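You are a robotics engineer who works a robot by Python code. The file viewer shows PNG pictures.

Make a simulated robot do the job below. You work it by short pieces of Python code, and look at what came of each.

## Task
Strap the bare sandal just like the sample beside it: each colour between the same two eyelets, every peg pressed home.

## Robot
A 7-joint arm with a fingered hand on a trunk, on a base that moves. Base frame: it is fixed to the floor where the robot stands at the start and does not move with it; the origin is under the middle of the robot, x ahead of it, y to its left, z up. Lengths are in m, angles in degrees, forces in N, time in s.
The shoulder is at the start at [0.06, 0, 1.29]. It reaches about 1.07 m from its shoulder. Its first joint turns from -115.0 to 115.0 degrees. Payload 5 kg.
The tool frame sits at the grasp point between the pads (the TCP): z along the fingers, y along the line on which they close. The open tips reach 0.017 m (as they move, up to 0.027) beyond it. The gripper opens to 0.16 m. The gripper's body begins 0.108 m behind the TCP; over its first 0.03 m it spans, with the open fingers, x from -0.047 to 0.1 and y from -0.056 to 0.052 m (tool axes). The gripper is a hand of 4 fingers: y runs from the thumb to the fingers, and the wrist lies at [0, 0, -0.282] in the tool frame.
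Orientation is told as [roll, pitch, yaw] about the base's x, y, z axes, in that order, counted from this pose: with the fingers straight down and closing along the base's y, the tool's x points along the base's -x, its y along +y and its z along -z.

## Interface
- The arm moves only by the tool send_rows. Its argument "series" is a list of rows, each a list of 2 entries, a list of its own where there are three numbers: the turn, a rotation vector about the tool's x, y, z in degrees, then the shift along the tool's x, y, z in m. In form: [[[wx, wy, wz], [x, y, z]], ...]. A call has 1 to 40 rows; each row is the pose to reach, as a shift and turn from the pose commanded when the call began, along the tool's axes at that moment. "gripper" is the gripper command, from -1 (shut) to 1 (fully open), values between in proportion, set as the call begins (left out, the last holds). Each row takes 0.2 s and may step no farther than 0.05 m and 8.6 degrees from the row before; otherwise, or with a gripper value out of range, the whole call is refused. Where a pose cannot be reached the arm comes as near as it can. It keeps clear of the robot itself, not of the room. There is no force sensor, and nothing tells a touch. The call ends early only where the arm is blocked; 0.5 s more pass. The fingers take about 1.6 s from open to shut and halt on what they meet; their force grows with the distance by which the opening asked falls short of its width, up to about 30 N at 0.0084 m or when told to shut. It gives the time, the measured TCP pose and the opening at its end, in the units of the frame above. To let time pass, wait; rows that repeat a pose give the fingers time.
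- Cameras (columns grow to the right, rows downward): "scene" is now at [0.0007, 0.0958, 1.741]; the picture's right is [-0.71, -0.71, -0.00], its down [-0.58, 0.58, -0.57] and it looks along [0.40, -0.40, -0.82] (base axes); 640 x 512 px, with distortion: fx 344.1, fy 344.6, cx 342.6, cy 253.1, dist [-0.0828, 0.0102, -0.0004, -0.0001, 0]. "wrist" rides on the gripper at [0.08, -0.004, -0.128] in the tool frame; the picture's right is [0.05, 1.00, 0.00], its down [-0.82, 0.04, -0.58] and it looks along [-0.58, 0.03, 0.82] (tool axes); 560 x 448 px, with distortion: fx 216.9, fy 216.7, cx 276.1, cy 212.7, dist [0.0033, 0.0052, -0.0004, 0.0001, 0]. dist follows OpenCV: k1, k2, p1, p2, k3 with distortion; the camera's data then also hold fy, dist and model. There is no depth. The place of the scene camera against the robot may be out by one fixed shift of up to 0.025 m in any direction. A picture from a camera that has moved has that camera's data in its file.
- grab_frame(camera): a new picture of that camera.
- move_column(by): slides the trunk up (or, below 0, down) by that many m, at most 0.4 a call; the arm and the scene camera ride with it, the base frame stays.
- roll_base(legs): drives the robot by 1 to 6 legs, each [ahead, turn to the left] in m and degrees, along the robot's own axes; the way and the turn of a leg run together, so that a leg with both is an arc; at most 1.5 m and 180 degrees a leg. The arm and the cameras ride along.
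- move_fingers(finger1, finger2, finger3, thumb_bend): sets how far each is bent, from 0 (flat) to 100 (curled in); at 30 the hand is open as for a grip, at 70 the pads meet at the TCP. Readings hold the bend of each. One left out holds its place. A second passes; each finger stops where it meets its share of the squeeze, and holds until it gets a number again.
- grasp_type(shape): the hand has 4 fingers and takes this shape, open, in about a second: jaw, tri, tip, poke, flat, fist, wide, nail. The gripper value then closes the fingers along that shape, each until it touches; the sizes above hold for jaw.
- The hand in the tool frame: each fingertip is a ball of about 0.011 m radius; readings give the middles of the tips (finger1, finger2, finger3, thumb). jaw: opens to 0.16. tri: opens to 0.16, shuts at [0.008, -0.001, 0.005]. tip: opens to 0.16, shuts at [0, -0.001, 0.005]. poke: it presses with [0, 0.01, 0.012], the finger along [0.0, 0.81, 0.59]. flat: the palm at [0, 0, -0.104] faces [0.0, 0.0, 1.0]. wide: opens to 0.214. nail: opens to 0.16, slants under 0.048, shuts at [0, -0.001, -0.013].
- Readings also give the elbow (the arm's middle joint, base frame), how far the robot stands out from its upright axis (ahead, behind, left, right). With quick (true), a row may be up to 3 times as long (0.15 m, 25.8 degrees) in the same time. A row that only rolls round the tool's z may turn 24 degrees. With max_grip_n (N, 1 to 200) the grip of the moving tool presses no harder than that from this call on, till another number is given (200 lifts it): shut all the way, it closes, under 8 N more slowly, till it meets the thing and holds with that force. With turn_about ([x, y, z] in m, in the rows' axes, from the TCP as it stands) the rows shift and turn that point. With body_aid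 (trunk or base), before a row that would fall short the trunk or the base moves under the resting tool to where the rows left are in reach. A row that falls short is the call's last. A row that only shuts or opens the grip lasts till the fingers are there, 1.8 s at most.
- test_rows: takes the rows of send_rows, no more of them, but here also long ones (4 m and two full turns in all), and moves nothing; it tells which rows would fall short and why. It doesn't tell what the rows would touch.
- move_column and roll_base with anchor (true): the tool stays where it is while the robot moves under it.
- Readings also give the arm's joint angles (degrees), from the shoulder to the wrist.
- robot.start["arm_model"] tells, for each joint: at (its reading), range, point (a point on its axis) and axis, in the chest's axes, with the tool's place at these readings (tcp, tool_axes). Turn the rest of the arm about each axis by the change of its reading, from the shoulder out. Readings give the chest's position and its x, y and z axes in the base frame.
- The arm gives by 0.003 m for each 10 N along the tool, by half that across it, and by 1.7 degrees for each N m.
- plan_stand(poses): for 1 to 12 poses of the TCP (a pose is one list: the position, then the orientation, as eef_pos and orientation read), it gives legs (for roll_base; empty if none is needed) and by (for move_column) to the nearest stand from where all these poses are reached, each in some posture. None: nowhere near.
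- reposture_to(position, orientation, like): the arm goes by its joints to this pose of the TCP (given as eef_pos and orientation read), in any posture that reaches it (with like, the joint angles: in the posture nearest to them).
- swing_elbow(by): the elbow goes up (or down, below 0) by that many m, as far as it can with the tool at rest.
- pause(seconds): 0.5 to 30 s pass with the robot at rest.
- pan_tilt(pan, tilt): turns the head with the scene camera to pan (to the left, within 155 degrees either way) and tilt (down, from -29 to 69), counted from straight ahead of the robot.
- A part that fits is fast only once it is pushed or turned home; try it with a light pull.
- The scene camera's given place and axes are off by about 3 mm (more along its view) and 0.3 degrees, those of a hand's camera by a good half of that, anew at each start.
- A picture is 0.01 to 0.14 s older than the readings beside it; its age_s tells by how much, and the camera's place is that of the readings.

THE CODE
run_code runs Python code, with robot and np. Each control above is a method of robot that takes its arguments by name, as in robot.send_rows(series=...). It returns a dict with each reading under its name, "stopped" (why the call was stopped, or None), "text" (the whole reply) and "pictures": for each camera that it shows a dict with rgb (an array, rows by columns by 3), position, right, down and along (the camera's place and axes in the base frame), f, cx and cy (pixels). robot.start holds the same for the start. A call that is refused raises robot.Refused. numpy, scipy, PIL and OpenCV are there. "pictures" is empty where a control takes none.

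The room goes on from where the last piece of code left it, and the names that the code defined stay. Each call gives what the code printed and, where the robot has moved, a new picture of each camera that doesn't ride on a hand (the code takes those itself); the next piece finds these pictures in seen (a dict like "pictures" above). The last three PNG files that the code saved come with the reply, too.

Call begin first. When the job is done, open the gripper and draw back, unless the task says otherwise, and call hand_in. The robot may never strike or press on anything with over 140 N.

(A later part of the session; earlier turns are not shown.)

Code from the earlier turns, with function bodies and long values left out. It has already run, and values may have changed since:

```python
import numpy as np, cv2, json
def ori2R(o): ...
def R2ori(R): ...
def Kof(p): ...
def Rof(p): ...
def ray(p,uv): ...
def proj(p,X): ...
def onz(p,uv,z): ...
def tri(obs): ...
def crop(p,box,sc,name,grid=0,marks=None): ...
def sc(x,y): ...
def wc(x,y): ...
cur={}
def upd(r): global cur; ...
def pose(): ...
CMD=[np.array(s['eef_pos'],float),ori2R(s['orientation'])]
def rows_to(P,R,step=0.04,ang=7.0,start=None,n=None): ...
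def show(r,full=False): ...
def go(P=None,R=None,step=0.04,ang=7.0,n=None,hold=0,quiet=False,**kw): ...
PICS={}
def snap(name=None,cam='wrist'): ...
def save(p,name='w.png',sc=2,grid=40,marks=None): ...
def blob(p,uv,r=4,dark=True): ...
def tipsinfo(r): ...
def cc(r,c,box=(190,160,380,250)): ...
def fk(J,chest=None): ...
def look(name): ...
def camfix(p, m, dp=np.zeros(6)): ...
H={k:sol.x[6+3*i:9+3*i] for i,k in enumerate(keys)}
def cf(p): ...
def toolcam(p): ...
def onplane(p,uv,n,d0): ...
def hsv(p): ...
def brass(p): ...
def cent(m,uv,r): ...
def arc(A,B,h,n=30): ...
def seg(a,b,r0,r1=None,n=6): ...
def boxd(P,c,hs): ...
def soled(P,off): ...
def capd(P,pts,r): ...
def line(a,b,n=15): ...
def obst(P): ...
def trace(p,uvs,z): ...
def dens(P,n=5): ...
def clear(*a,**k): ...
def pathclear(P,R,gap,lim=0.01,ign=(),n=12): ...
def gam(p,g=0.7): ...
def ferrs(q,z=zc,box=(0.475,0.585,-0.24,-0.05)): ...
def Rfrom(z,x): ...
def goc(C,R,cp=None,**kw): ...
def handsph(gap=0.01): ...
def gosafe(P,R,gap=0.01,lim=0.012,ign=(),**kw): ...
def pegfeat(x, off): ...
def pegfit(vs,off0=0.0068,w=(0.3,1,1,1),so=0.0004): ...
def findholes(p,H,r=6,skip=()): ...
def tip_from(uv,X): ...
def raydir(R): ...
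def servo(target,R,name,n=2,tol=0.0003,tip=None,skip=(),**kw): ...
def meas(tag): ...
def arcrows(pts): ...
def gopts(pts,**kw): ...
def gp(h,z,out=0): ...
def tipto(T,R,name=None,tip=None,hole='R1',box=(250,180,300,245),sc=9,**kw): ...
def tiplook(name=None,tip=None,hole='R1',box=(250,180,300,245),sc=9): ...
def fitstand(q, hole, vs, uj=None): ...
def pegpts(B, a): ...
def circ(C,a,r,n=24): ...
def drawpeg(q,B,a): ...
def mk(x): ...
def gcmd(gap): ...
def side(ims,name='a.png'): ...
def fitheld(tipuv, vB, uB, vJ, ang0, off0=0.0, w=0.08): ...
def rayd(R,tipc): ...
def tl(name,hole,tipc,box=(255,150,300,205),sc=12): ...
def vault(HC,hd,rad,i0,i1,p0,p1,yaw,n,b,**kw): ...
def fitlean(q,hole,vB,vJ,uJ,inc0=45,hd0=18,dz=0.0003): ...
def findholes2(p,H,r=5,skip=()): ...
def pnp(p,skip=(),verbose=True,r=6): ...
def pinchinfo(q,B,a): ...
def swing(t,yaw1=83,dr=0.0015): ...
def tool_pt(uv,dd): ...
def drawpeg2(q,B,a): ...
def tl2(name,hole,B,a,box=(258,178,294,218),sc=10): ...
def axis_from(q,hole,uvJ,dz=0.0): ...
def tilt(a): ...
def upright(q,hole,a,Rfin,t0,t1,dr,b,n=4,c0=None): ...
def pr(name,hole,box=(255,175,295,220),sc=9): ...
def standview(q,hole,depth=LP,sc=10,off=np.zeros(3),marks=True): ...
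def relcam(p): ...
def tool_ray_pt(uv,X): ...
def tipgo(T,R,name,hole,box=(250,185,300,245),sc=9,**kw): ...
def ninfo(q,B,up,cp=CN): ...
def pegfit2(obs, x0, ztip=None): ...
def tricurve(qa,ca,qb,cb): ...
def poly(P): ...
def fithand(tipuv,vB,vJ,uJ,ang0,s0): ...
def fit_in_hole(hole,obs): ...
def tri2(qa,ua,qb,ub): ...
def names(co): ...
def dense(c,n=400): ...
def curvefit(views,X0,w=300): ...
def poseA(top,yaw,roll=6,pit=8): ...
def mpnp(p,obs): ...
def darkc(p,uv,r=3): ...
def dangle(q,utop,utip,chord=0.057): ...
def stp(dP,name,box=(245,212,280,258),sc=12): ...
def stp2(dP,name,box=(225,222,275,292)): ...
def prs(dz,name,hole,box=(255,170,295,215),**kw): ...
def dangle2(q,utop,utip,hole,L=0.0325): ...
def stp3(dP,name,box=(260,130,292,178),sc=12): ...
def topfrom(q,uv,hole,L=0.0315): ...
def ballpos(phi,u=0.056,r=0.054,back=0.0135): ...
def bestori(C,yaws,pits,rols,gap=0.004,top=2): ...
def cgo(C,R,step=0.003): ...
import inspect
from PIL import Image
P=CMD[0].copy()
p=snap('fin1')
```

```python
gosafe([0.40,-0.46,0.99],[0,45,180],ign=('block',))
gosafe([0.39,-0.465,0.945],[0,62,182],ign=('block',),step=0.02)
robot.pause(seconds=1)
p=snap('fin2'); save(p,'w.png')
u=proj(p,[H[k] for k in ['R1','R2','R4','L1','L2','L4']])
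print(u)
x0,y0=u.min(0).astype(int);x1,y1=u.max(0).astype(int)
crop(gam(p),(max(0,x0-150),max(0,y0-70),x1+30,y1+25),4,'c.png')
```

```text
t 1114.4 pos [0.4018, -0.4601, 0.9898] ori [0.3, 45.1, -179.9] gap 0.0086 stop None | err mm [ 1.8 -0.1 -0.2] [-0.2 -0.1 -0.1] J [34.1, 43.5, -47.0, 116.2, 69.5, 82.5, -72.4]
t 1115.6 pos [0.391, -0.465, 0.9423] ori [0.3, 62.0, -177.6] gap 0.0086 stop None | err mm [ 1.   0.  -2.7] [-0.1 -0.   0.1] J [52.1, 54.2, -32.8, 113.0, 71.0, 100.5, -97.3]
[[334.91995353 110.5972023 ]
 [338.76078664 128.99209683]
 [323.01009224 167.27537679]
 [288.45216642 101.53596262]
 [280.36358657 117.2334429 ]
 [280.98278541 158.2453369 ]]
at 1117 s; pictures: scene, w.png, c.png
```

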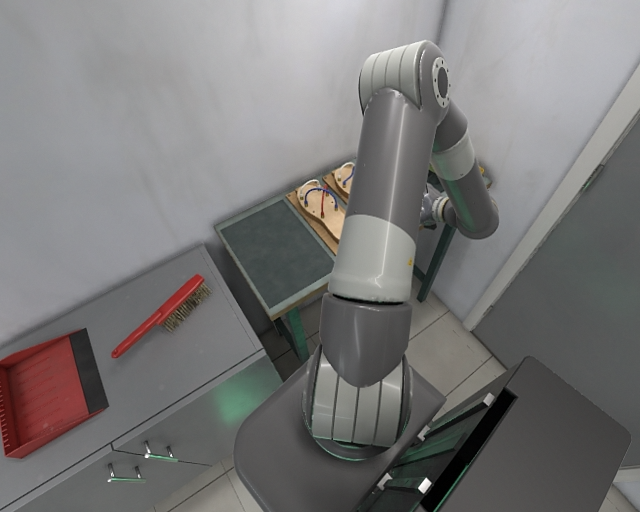

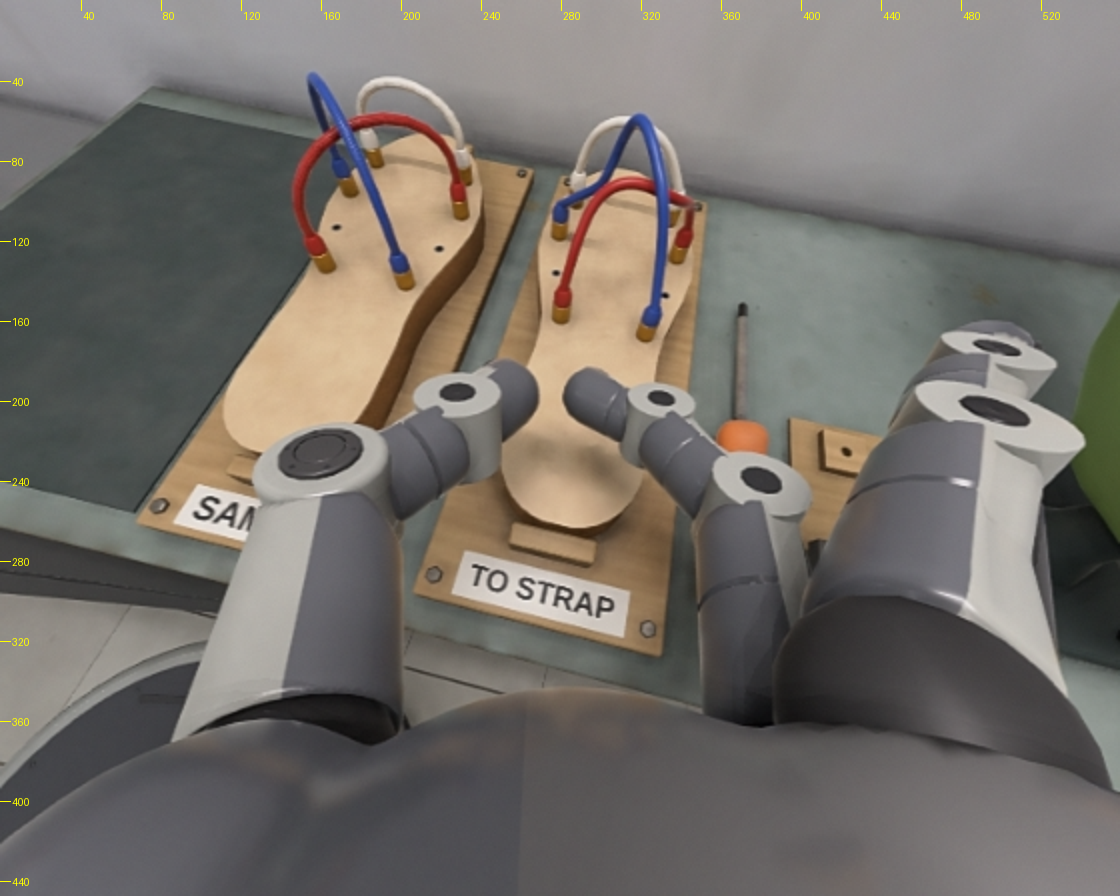

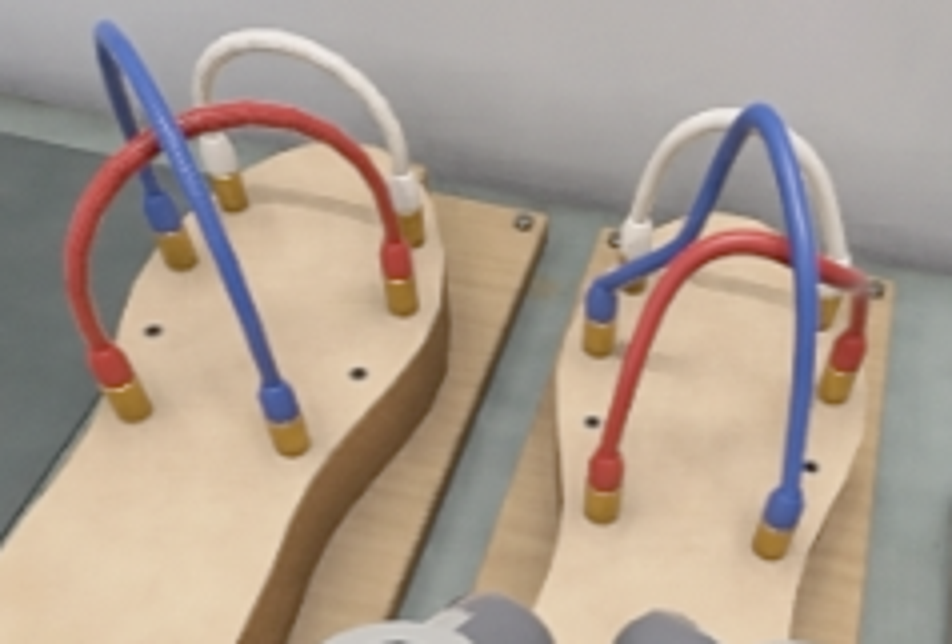

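```python
r=robot.pause(seconds=10)
p=snap('fin3')
from PIL import Image
tiles=[]
for off in [np.zeros(3),np.array([0.0216,0.135,0])]:
    row=[]
    for k in ['L1','R1','L2','R2','L4','R4']:
        X=H[k]+off
        u=proj(p,[X+[0,0,0.008]])[0].astype(int)
        im=Image.fromarray(p['rgb']).crop((u[0]-13,u[1]-20,u[0]+13,u[1]+16)).resize((208,288),Image.BICUBIC)
        row.append(np.array(im))
    tiles.append(np.hstack(row))
Image.fromarray(np.vstack(tiles)).save('c.png')
d=np.abs(PICS['fin3']['rgb'].astype(int)-PICS['fin2']['rgb'].astype(int)).max(2)
print('changed px',(d>45).sum())
```

```text
changed px 0
at 1127 s; pictures: scene, c.png
```

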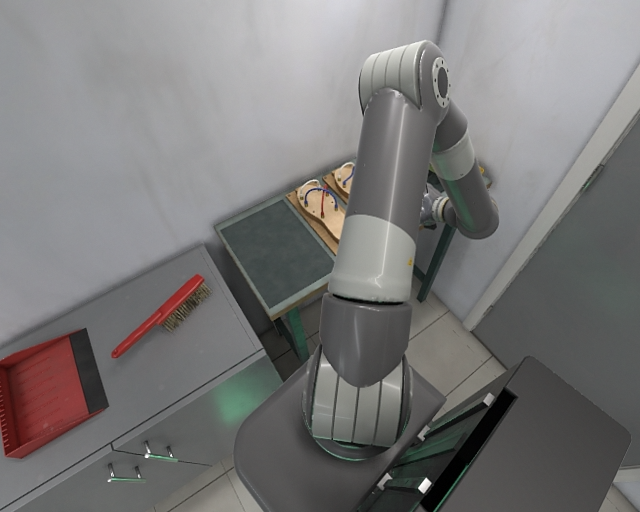

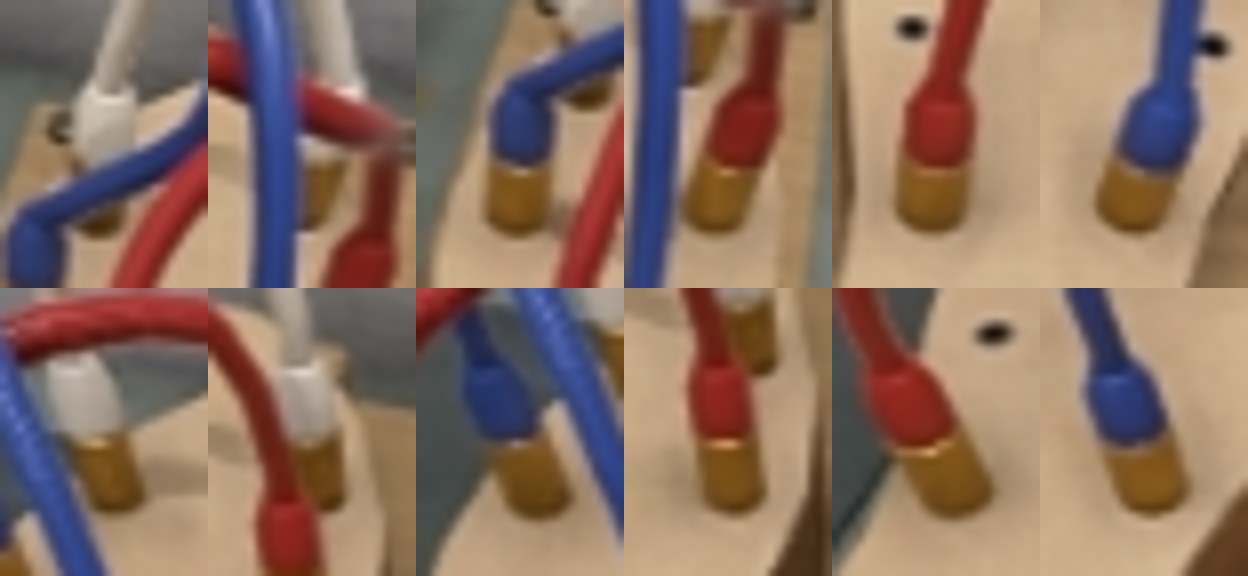

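```python
gosafe([0.40,-0.46,0.99],[0,45,180],ign=('block',),step=0.02)
gosafe([0.40,-0.46,1.04],[0,30,180],ign=('block',))
p=snap('fin4')
gosafe([0.42,-0.43,1.10],[0,10,150])
print(robot.test_rows(series=rows_to(np.array([0.42,-0.36,1.16]),ori2R([0,0,130]),0.04,7.0))['text'])
crop(gam(p),(140,0,380,180),4,'c.png')
```

```text
t 1127.7 pos [0.4011, -0.4608, 0.9907] ori [0.2, 45.0, -179.7] gap 0.0086 stop None | err mm [ 1.1 -0.8  0.7] [-0.1 -0.   0.2] J [34.0, 43.9, -47.2, 115.9, 69.4, 82.8, -72.4]
t 1128.8 pos [0.4022, -0.4602, 1.0388] ori [-0.1, 30.2, 179.8] gap 0.0086 stop None | err mm [ 2.2 -0.2 -1.2] [ 0.1 -0.2 -0.1] J [20.8, 39.1, -58.5, 110.8, 53.7, 75.7, -48.5]
t 1130.5 pos [0.4208, -0.4296, 1.0998] ori [0.1, 10.1, 149.8] gap 0.0086 stop None | err mm [ 0.8  0.4 -0.2] [-0.1 -0.  -0.2] J [-4.0, 47.0, -80.8, 103.7, 34.5, 81.7, 3.8]
every row is in reach
fingertips at the last pose, as now bent (base frame): [[0.346, -0.462, 1.173], [0.41, -0.37, 1.154], [0.307, -0.417, 1.175], [0.433, -0.35, 1.156]]
at 1130 s; pictures: scene, c.png
```

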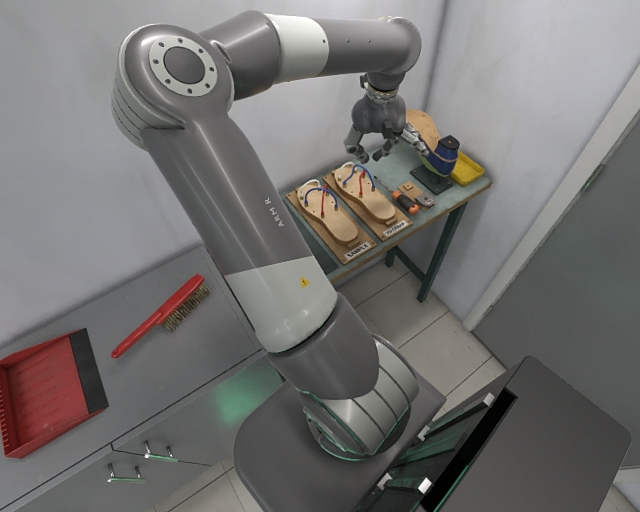

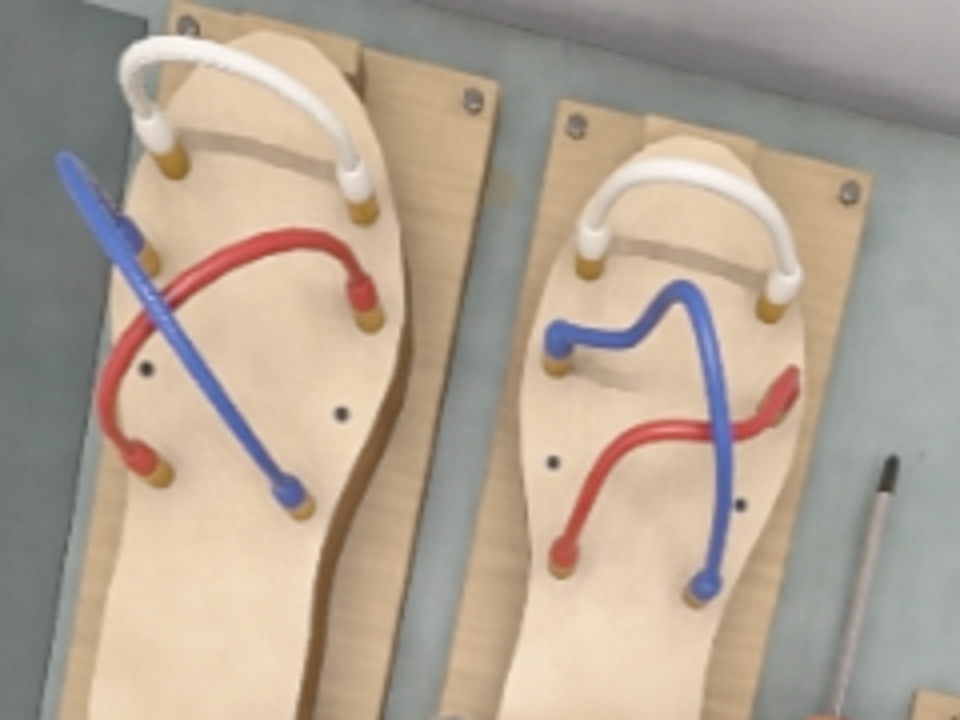

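```python
go([0.42,-0.36,1.17],[0,0,130])
go(hold=6,gripper=1.0)
r=robot.pause(seconds=5)
p=snap('fin5'); save(p,'w.png')
s=robot.grab_frame(camera='scene')['pictures']['scene']
s0=robot.start['pictures']['scene']
print(s['position'],s0['position'],s['along'],s0['along'])
a=Image.fromarray(s0['rgb']).crop((200,90,510,330)).resize((775,600),Image.BICUBIC)
b_=Image.fromarray(s['rgb']).crop((200,90,510,330)).resize((775,600),Image.BICUBIC)
Image.fromarray(np.hstack([np.array(a),np.array(b_)])).save('c.png')
print(r['text'])
```

```text
t 1131.6 pos [0.4206, -0.3594, 1.1694] ori [0.2, 0.5, 130.2] gap 0.0086 stop None | err mm [ 0.6  0.6 -0.6] [-0.5 -0.2  0.2] J [-14.0, 48.1, -91.5, 99.1, 16.8, 101.9, 24.6]
t 1134.3 pos [0.4217, -0.3593, 1.1693] ori [0.0, 0.2, 130.3] gap 0.1592 stop None | err mm [ 1.7  0.7 -0.7] [-0.2 -0.1  0.3] J [-13.7, 48.0, -91.1, 98.8, 16.5, 102.2, 24.4]
[9.000e-04 9.610e-02 1.652e+00] [7.000e-04 9.580e-02 1.741e+00] [ 0.4018 -0.3998 -0.8238] [ 0.4018 -0.3997 -0.8239]
time: 1139.3
eef_pos: [0.4217, -0.3593, 1.1693]
orientation: [0.0, 0.2, 130.3]
finger_gap: 0.1592
shape: tip
bend: [2.0, 30.0, 2.0, 30.0]
fingertips: [[0.0299, 0.1235, -0.0134], [-0.0002, 0.0906, 0.0056], [-0.0301, 0.1237, -0.0155], [0.0004, -0.0928, 0.0046]]
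joint angles: [-13.7, 48.0, -91.1, 98.8, 16.5, 102.2, 24.4]
elbow: [0.3479, 0.0261, 1.4607]
trunk travel left (down, up): [-0.81, 0.18]
robot x, y, heading: [0.0004, -0.0008, 0.0]
stands out: [0.513, 0.302, 0.345, 0.48]
chest position: [0.0005, -0.0006, 1.1998]
chest axes: [[1.0, 0.0, -0.0001], [0.0, 1.0, 0.0], [0.0001, 0.0, 1.0]]
head pan, tilt: [-44.9, 55.5]
at 1139 s; pictures: scene, w.png, c.png
```

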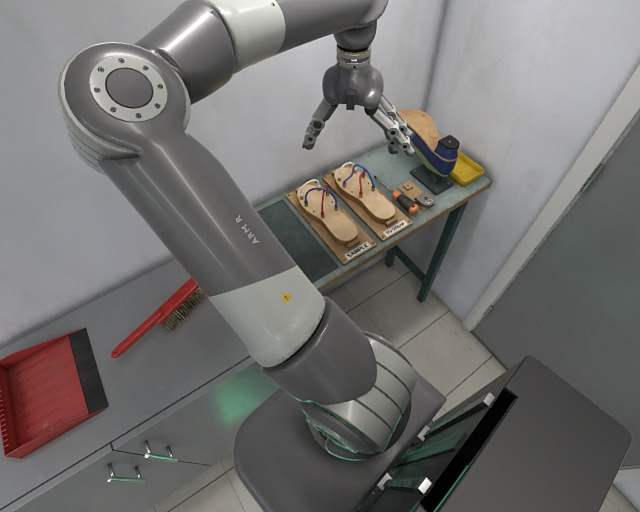

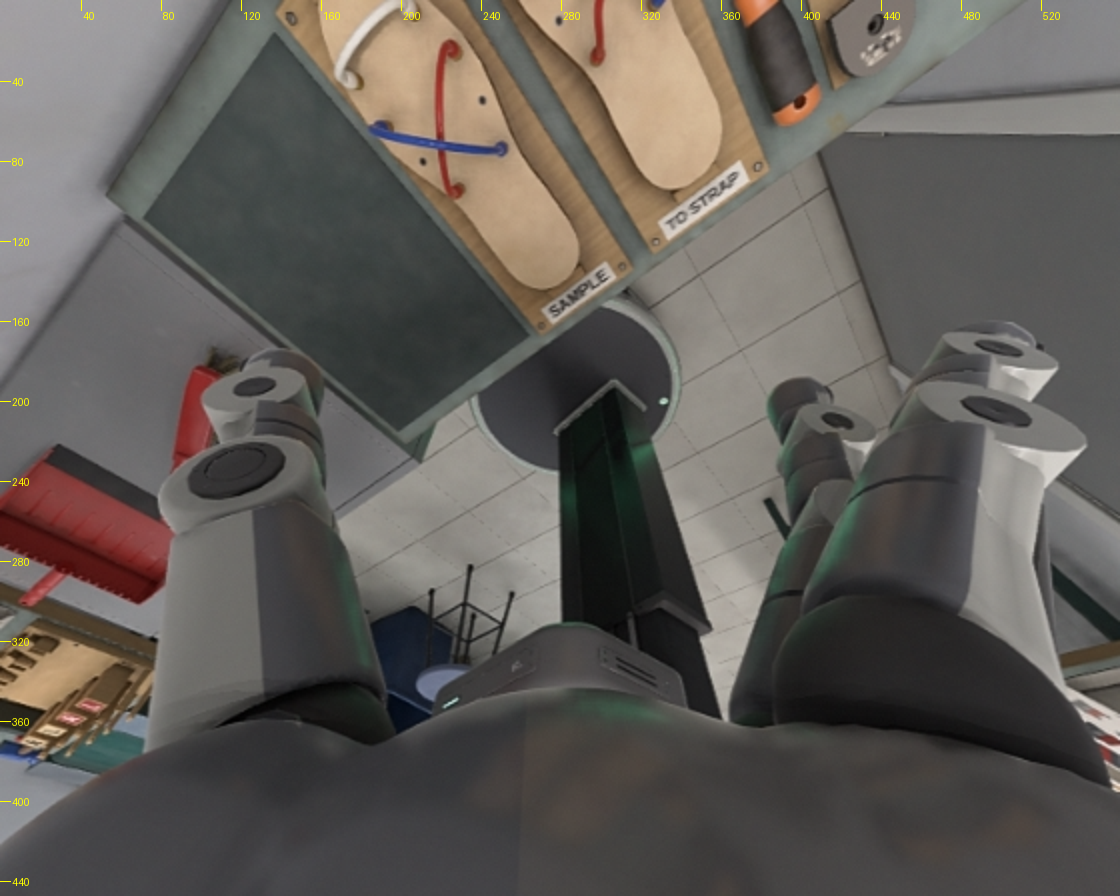

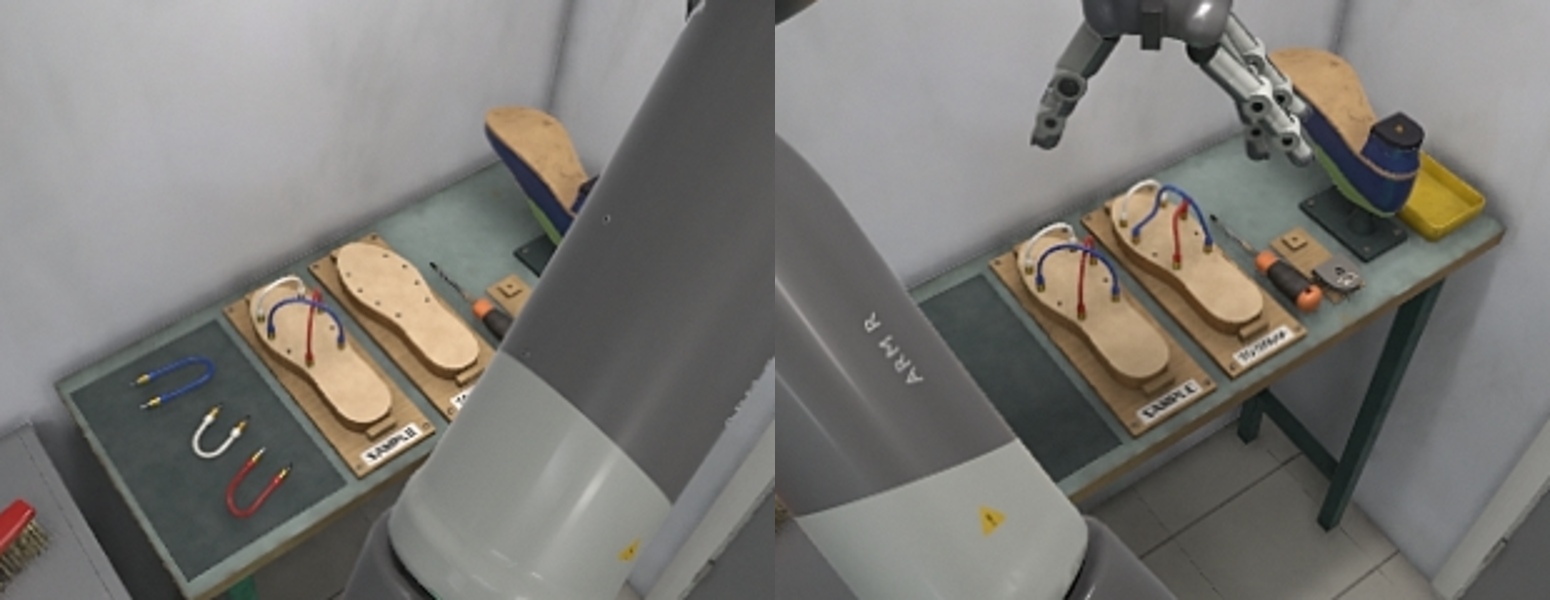

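Request:
hand_in()

```text
Handed in.
```

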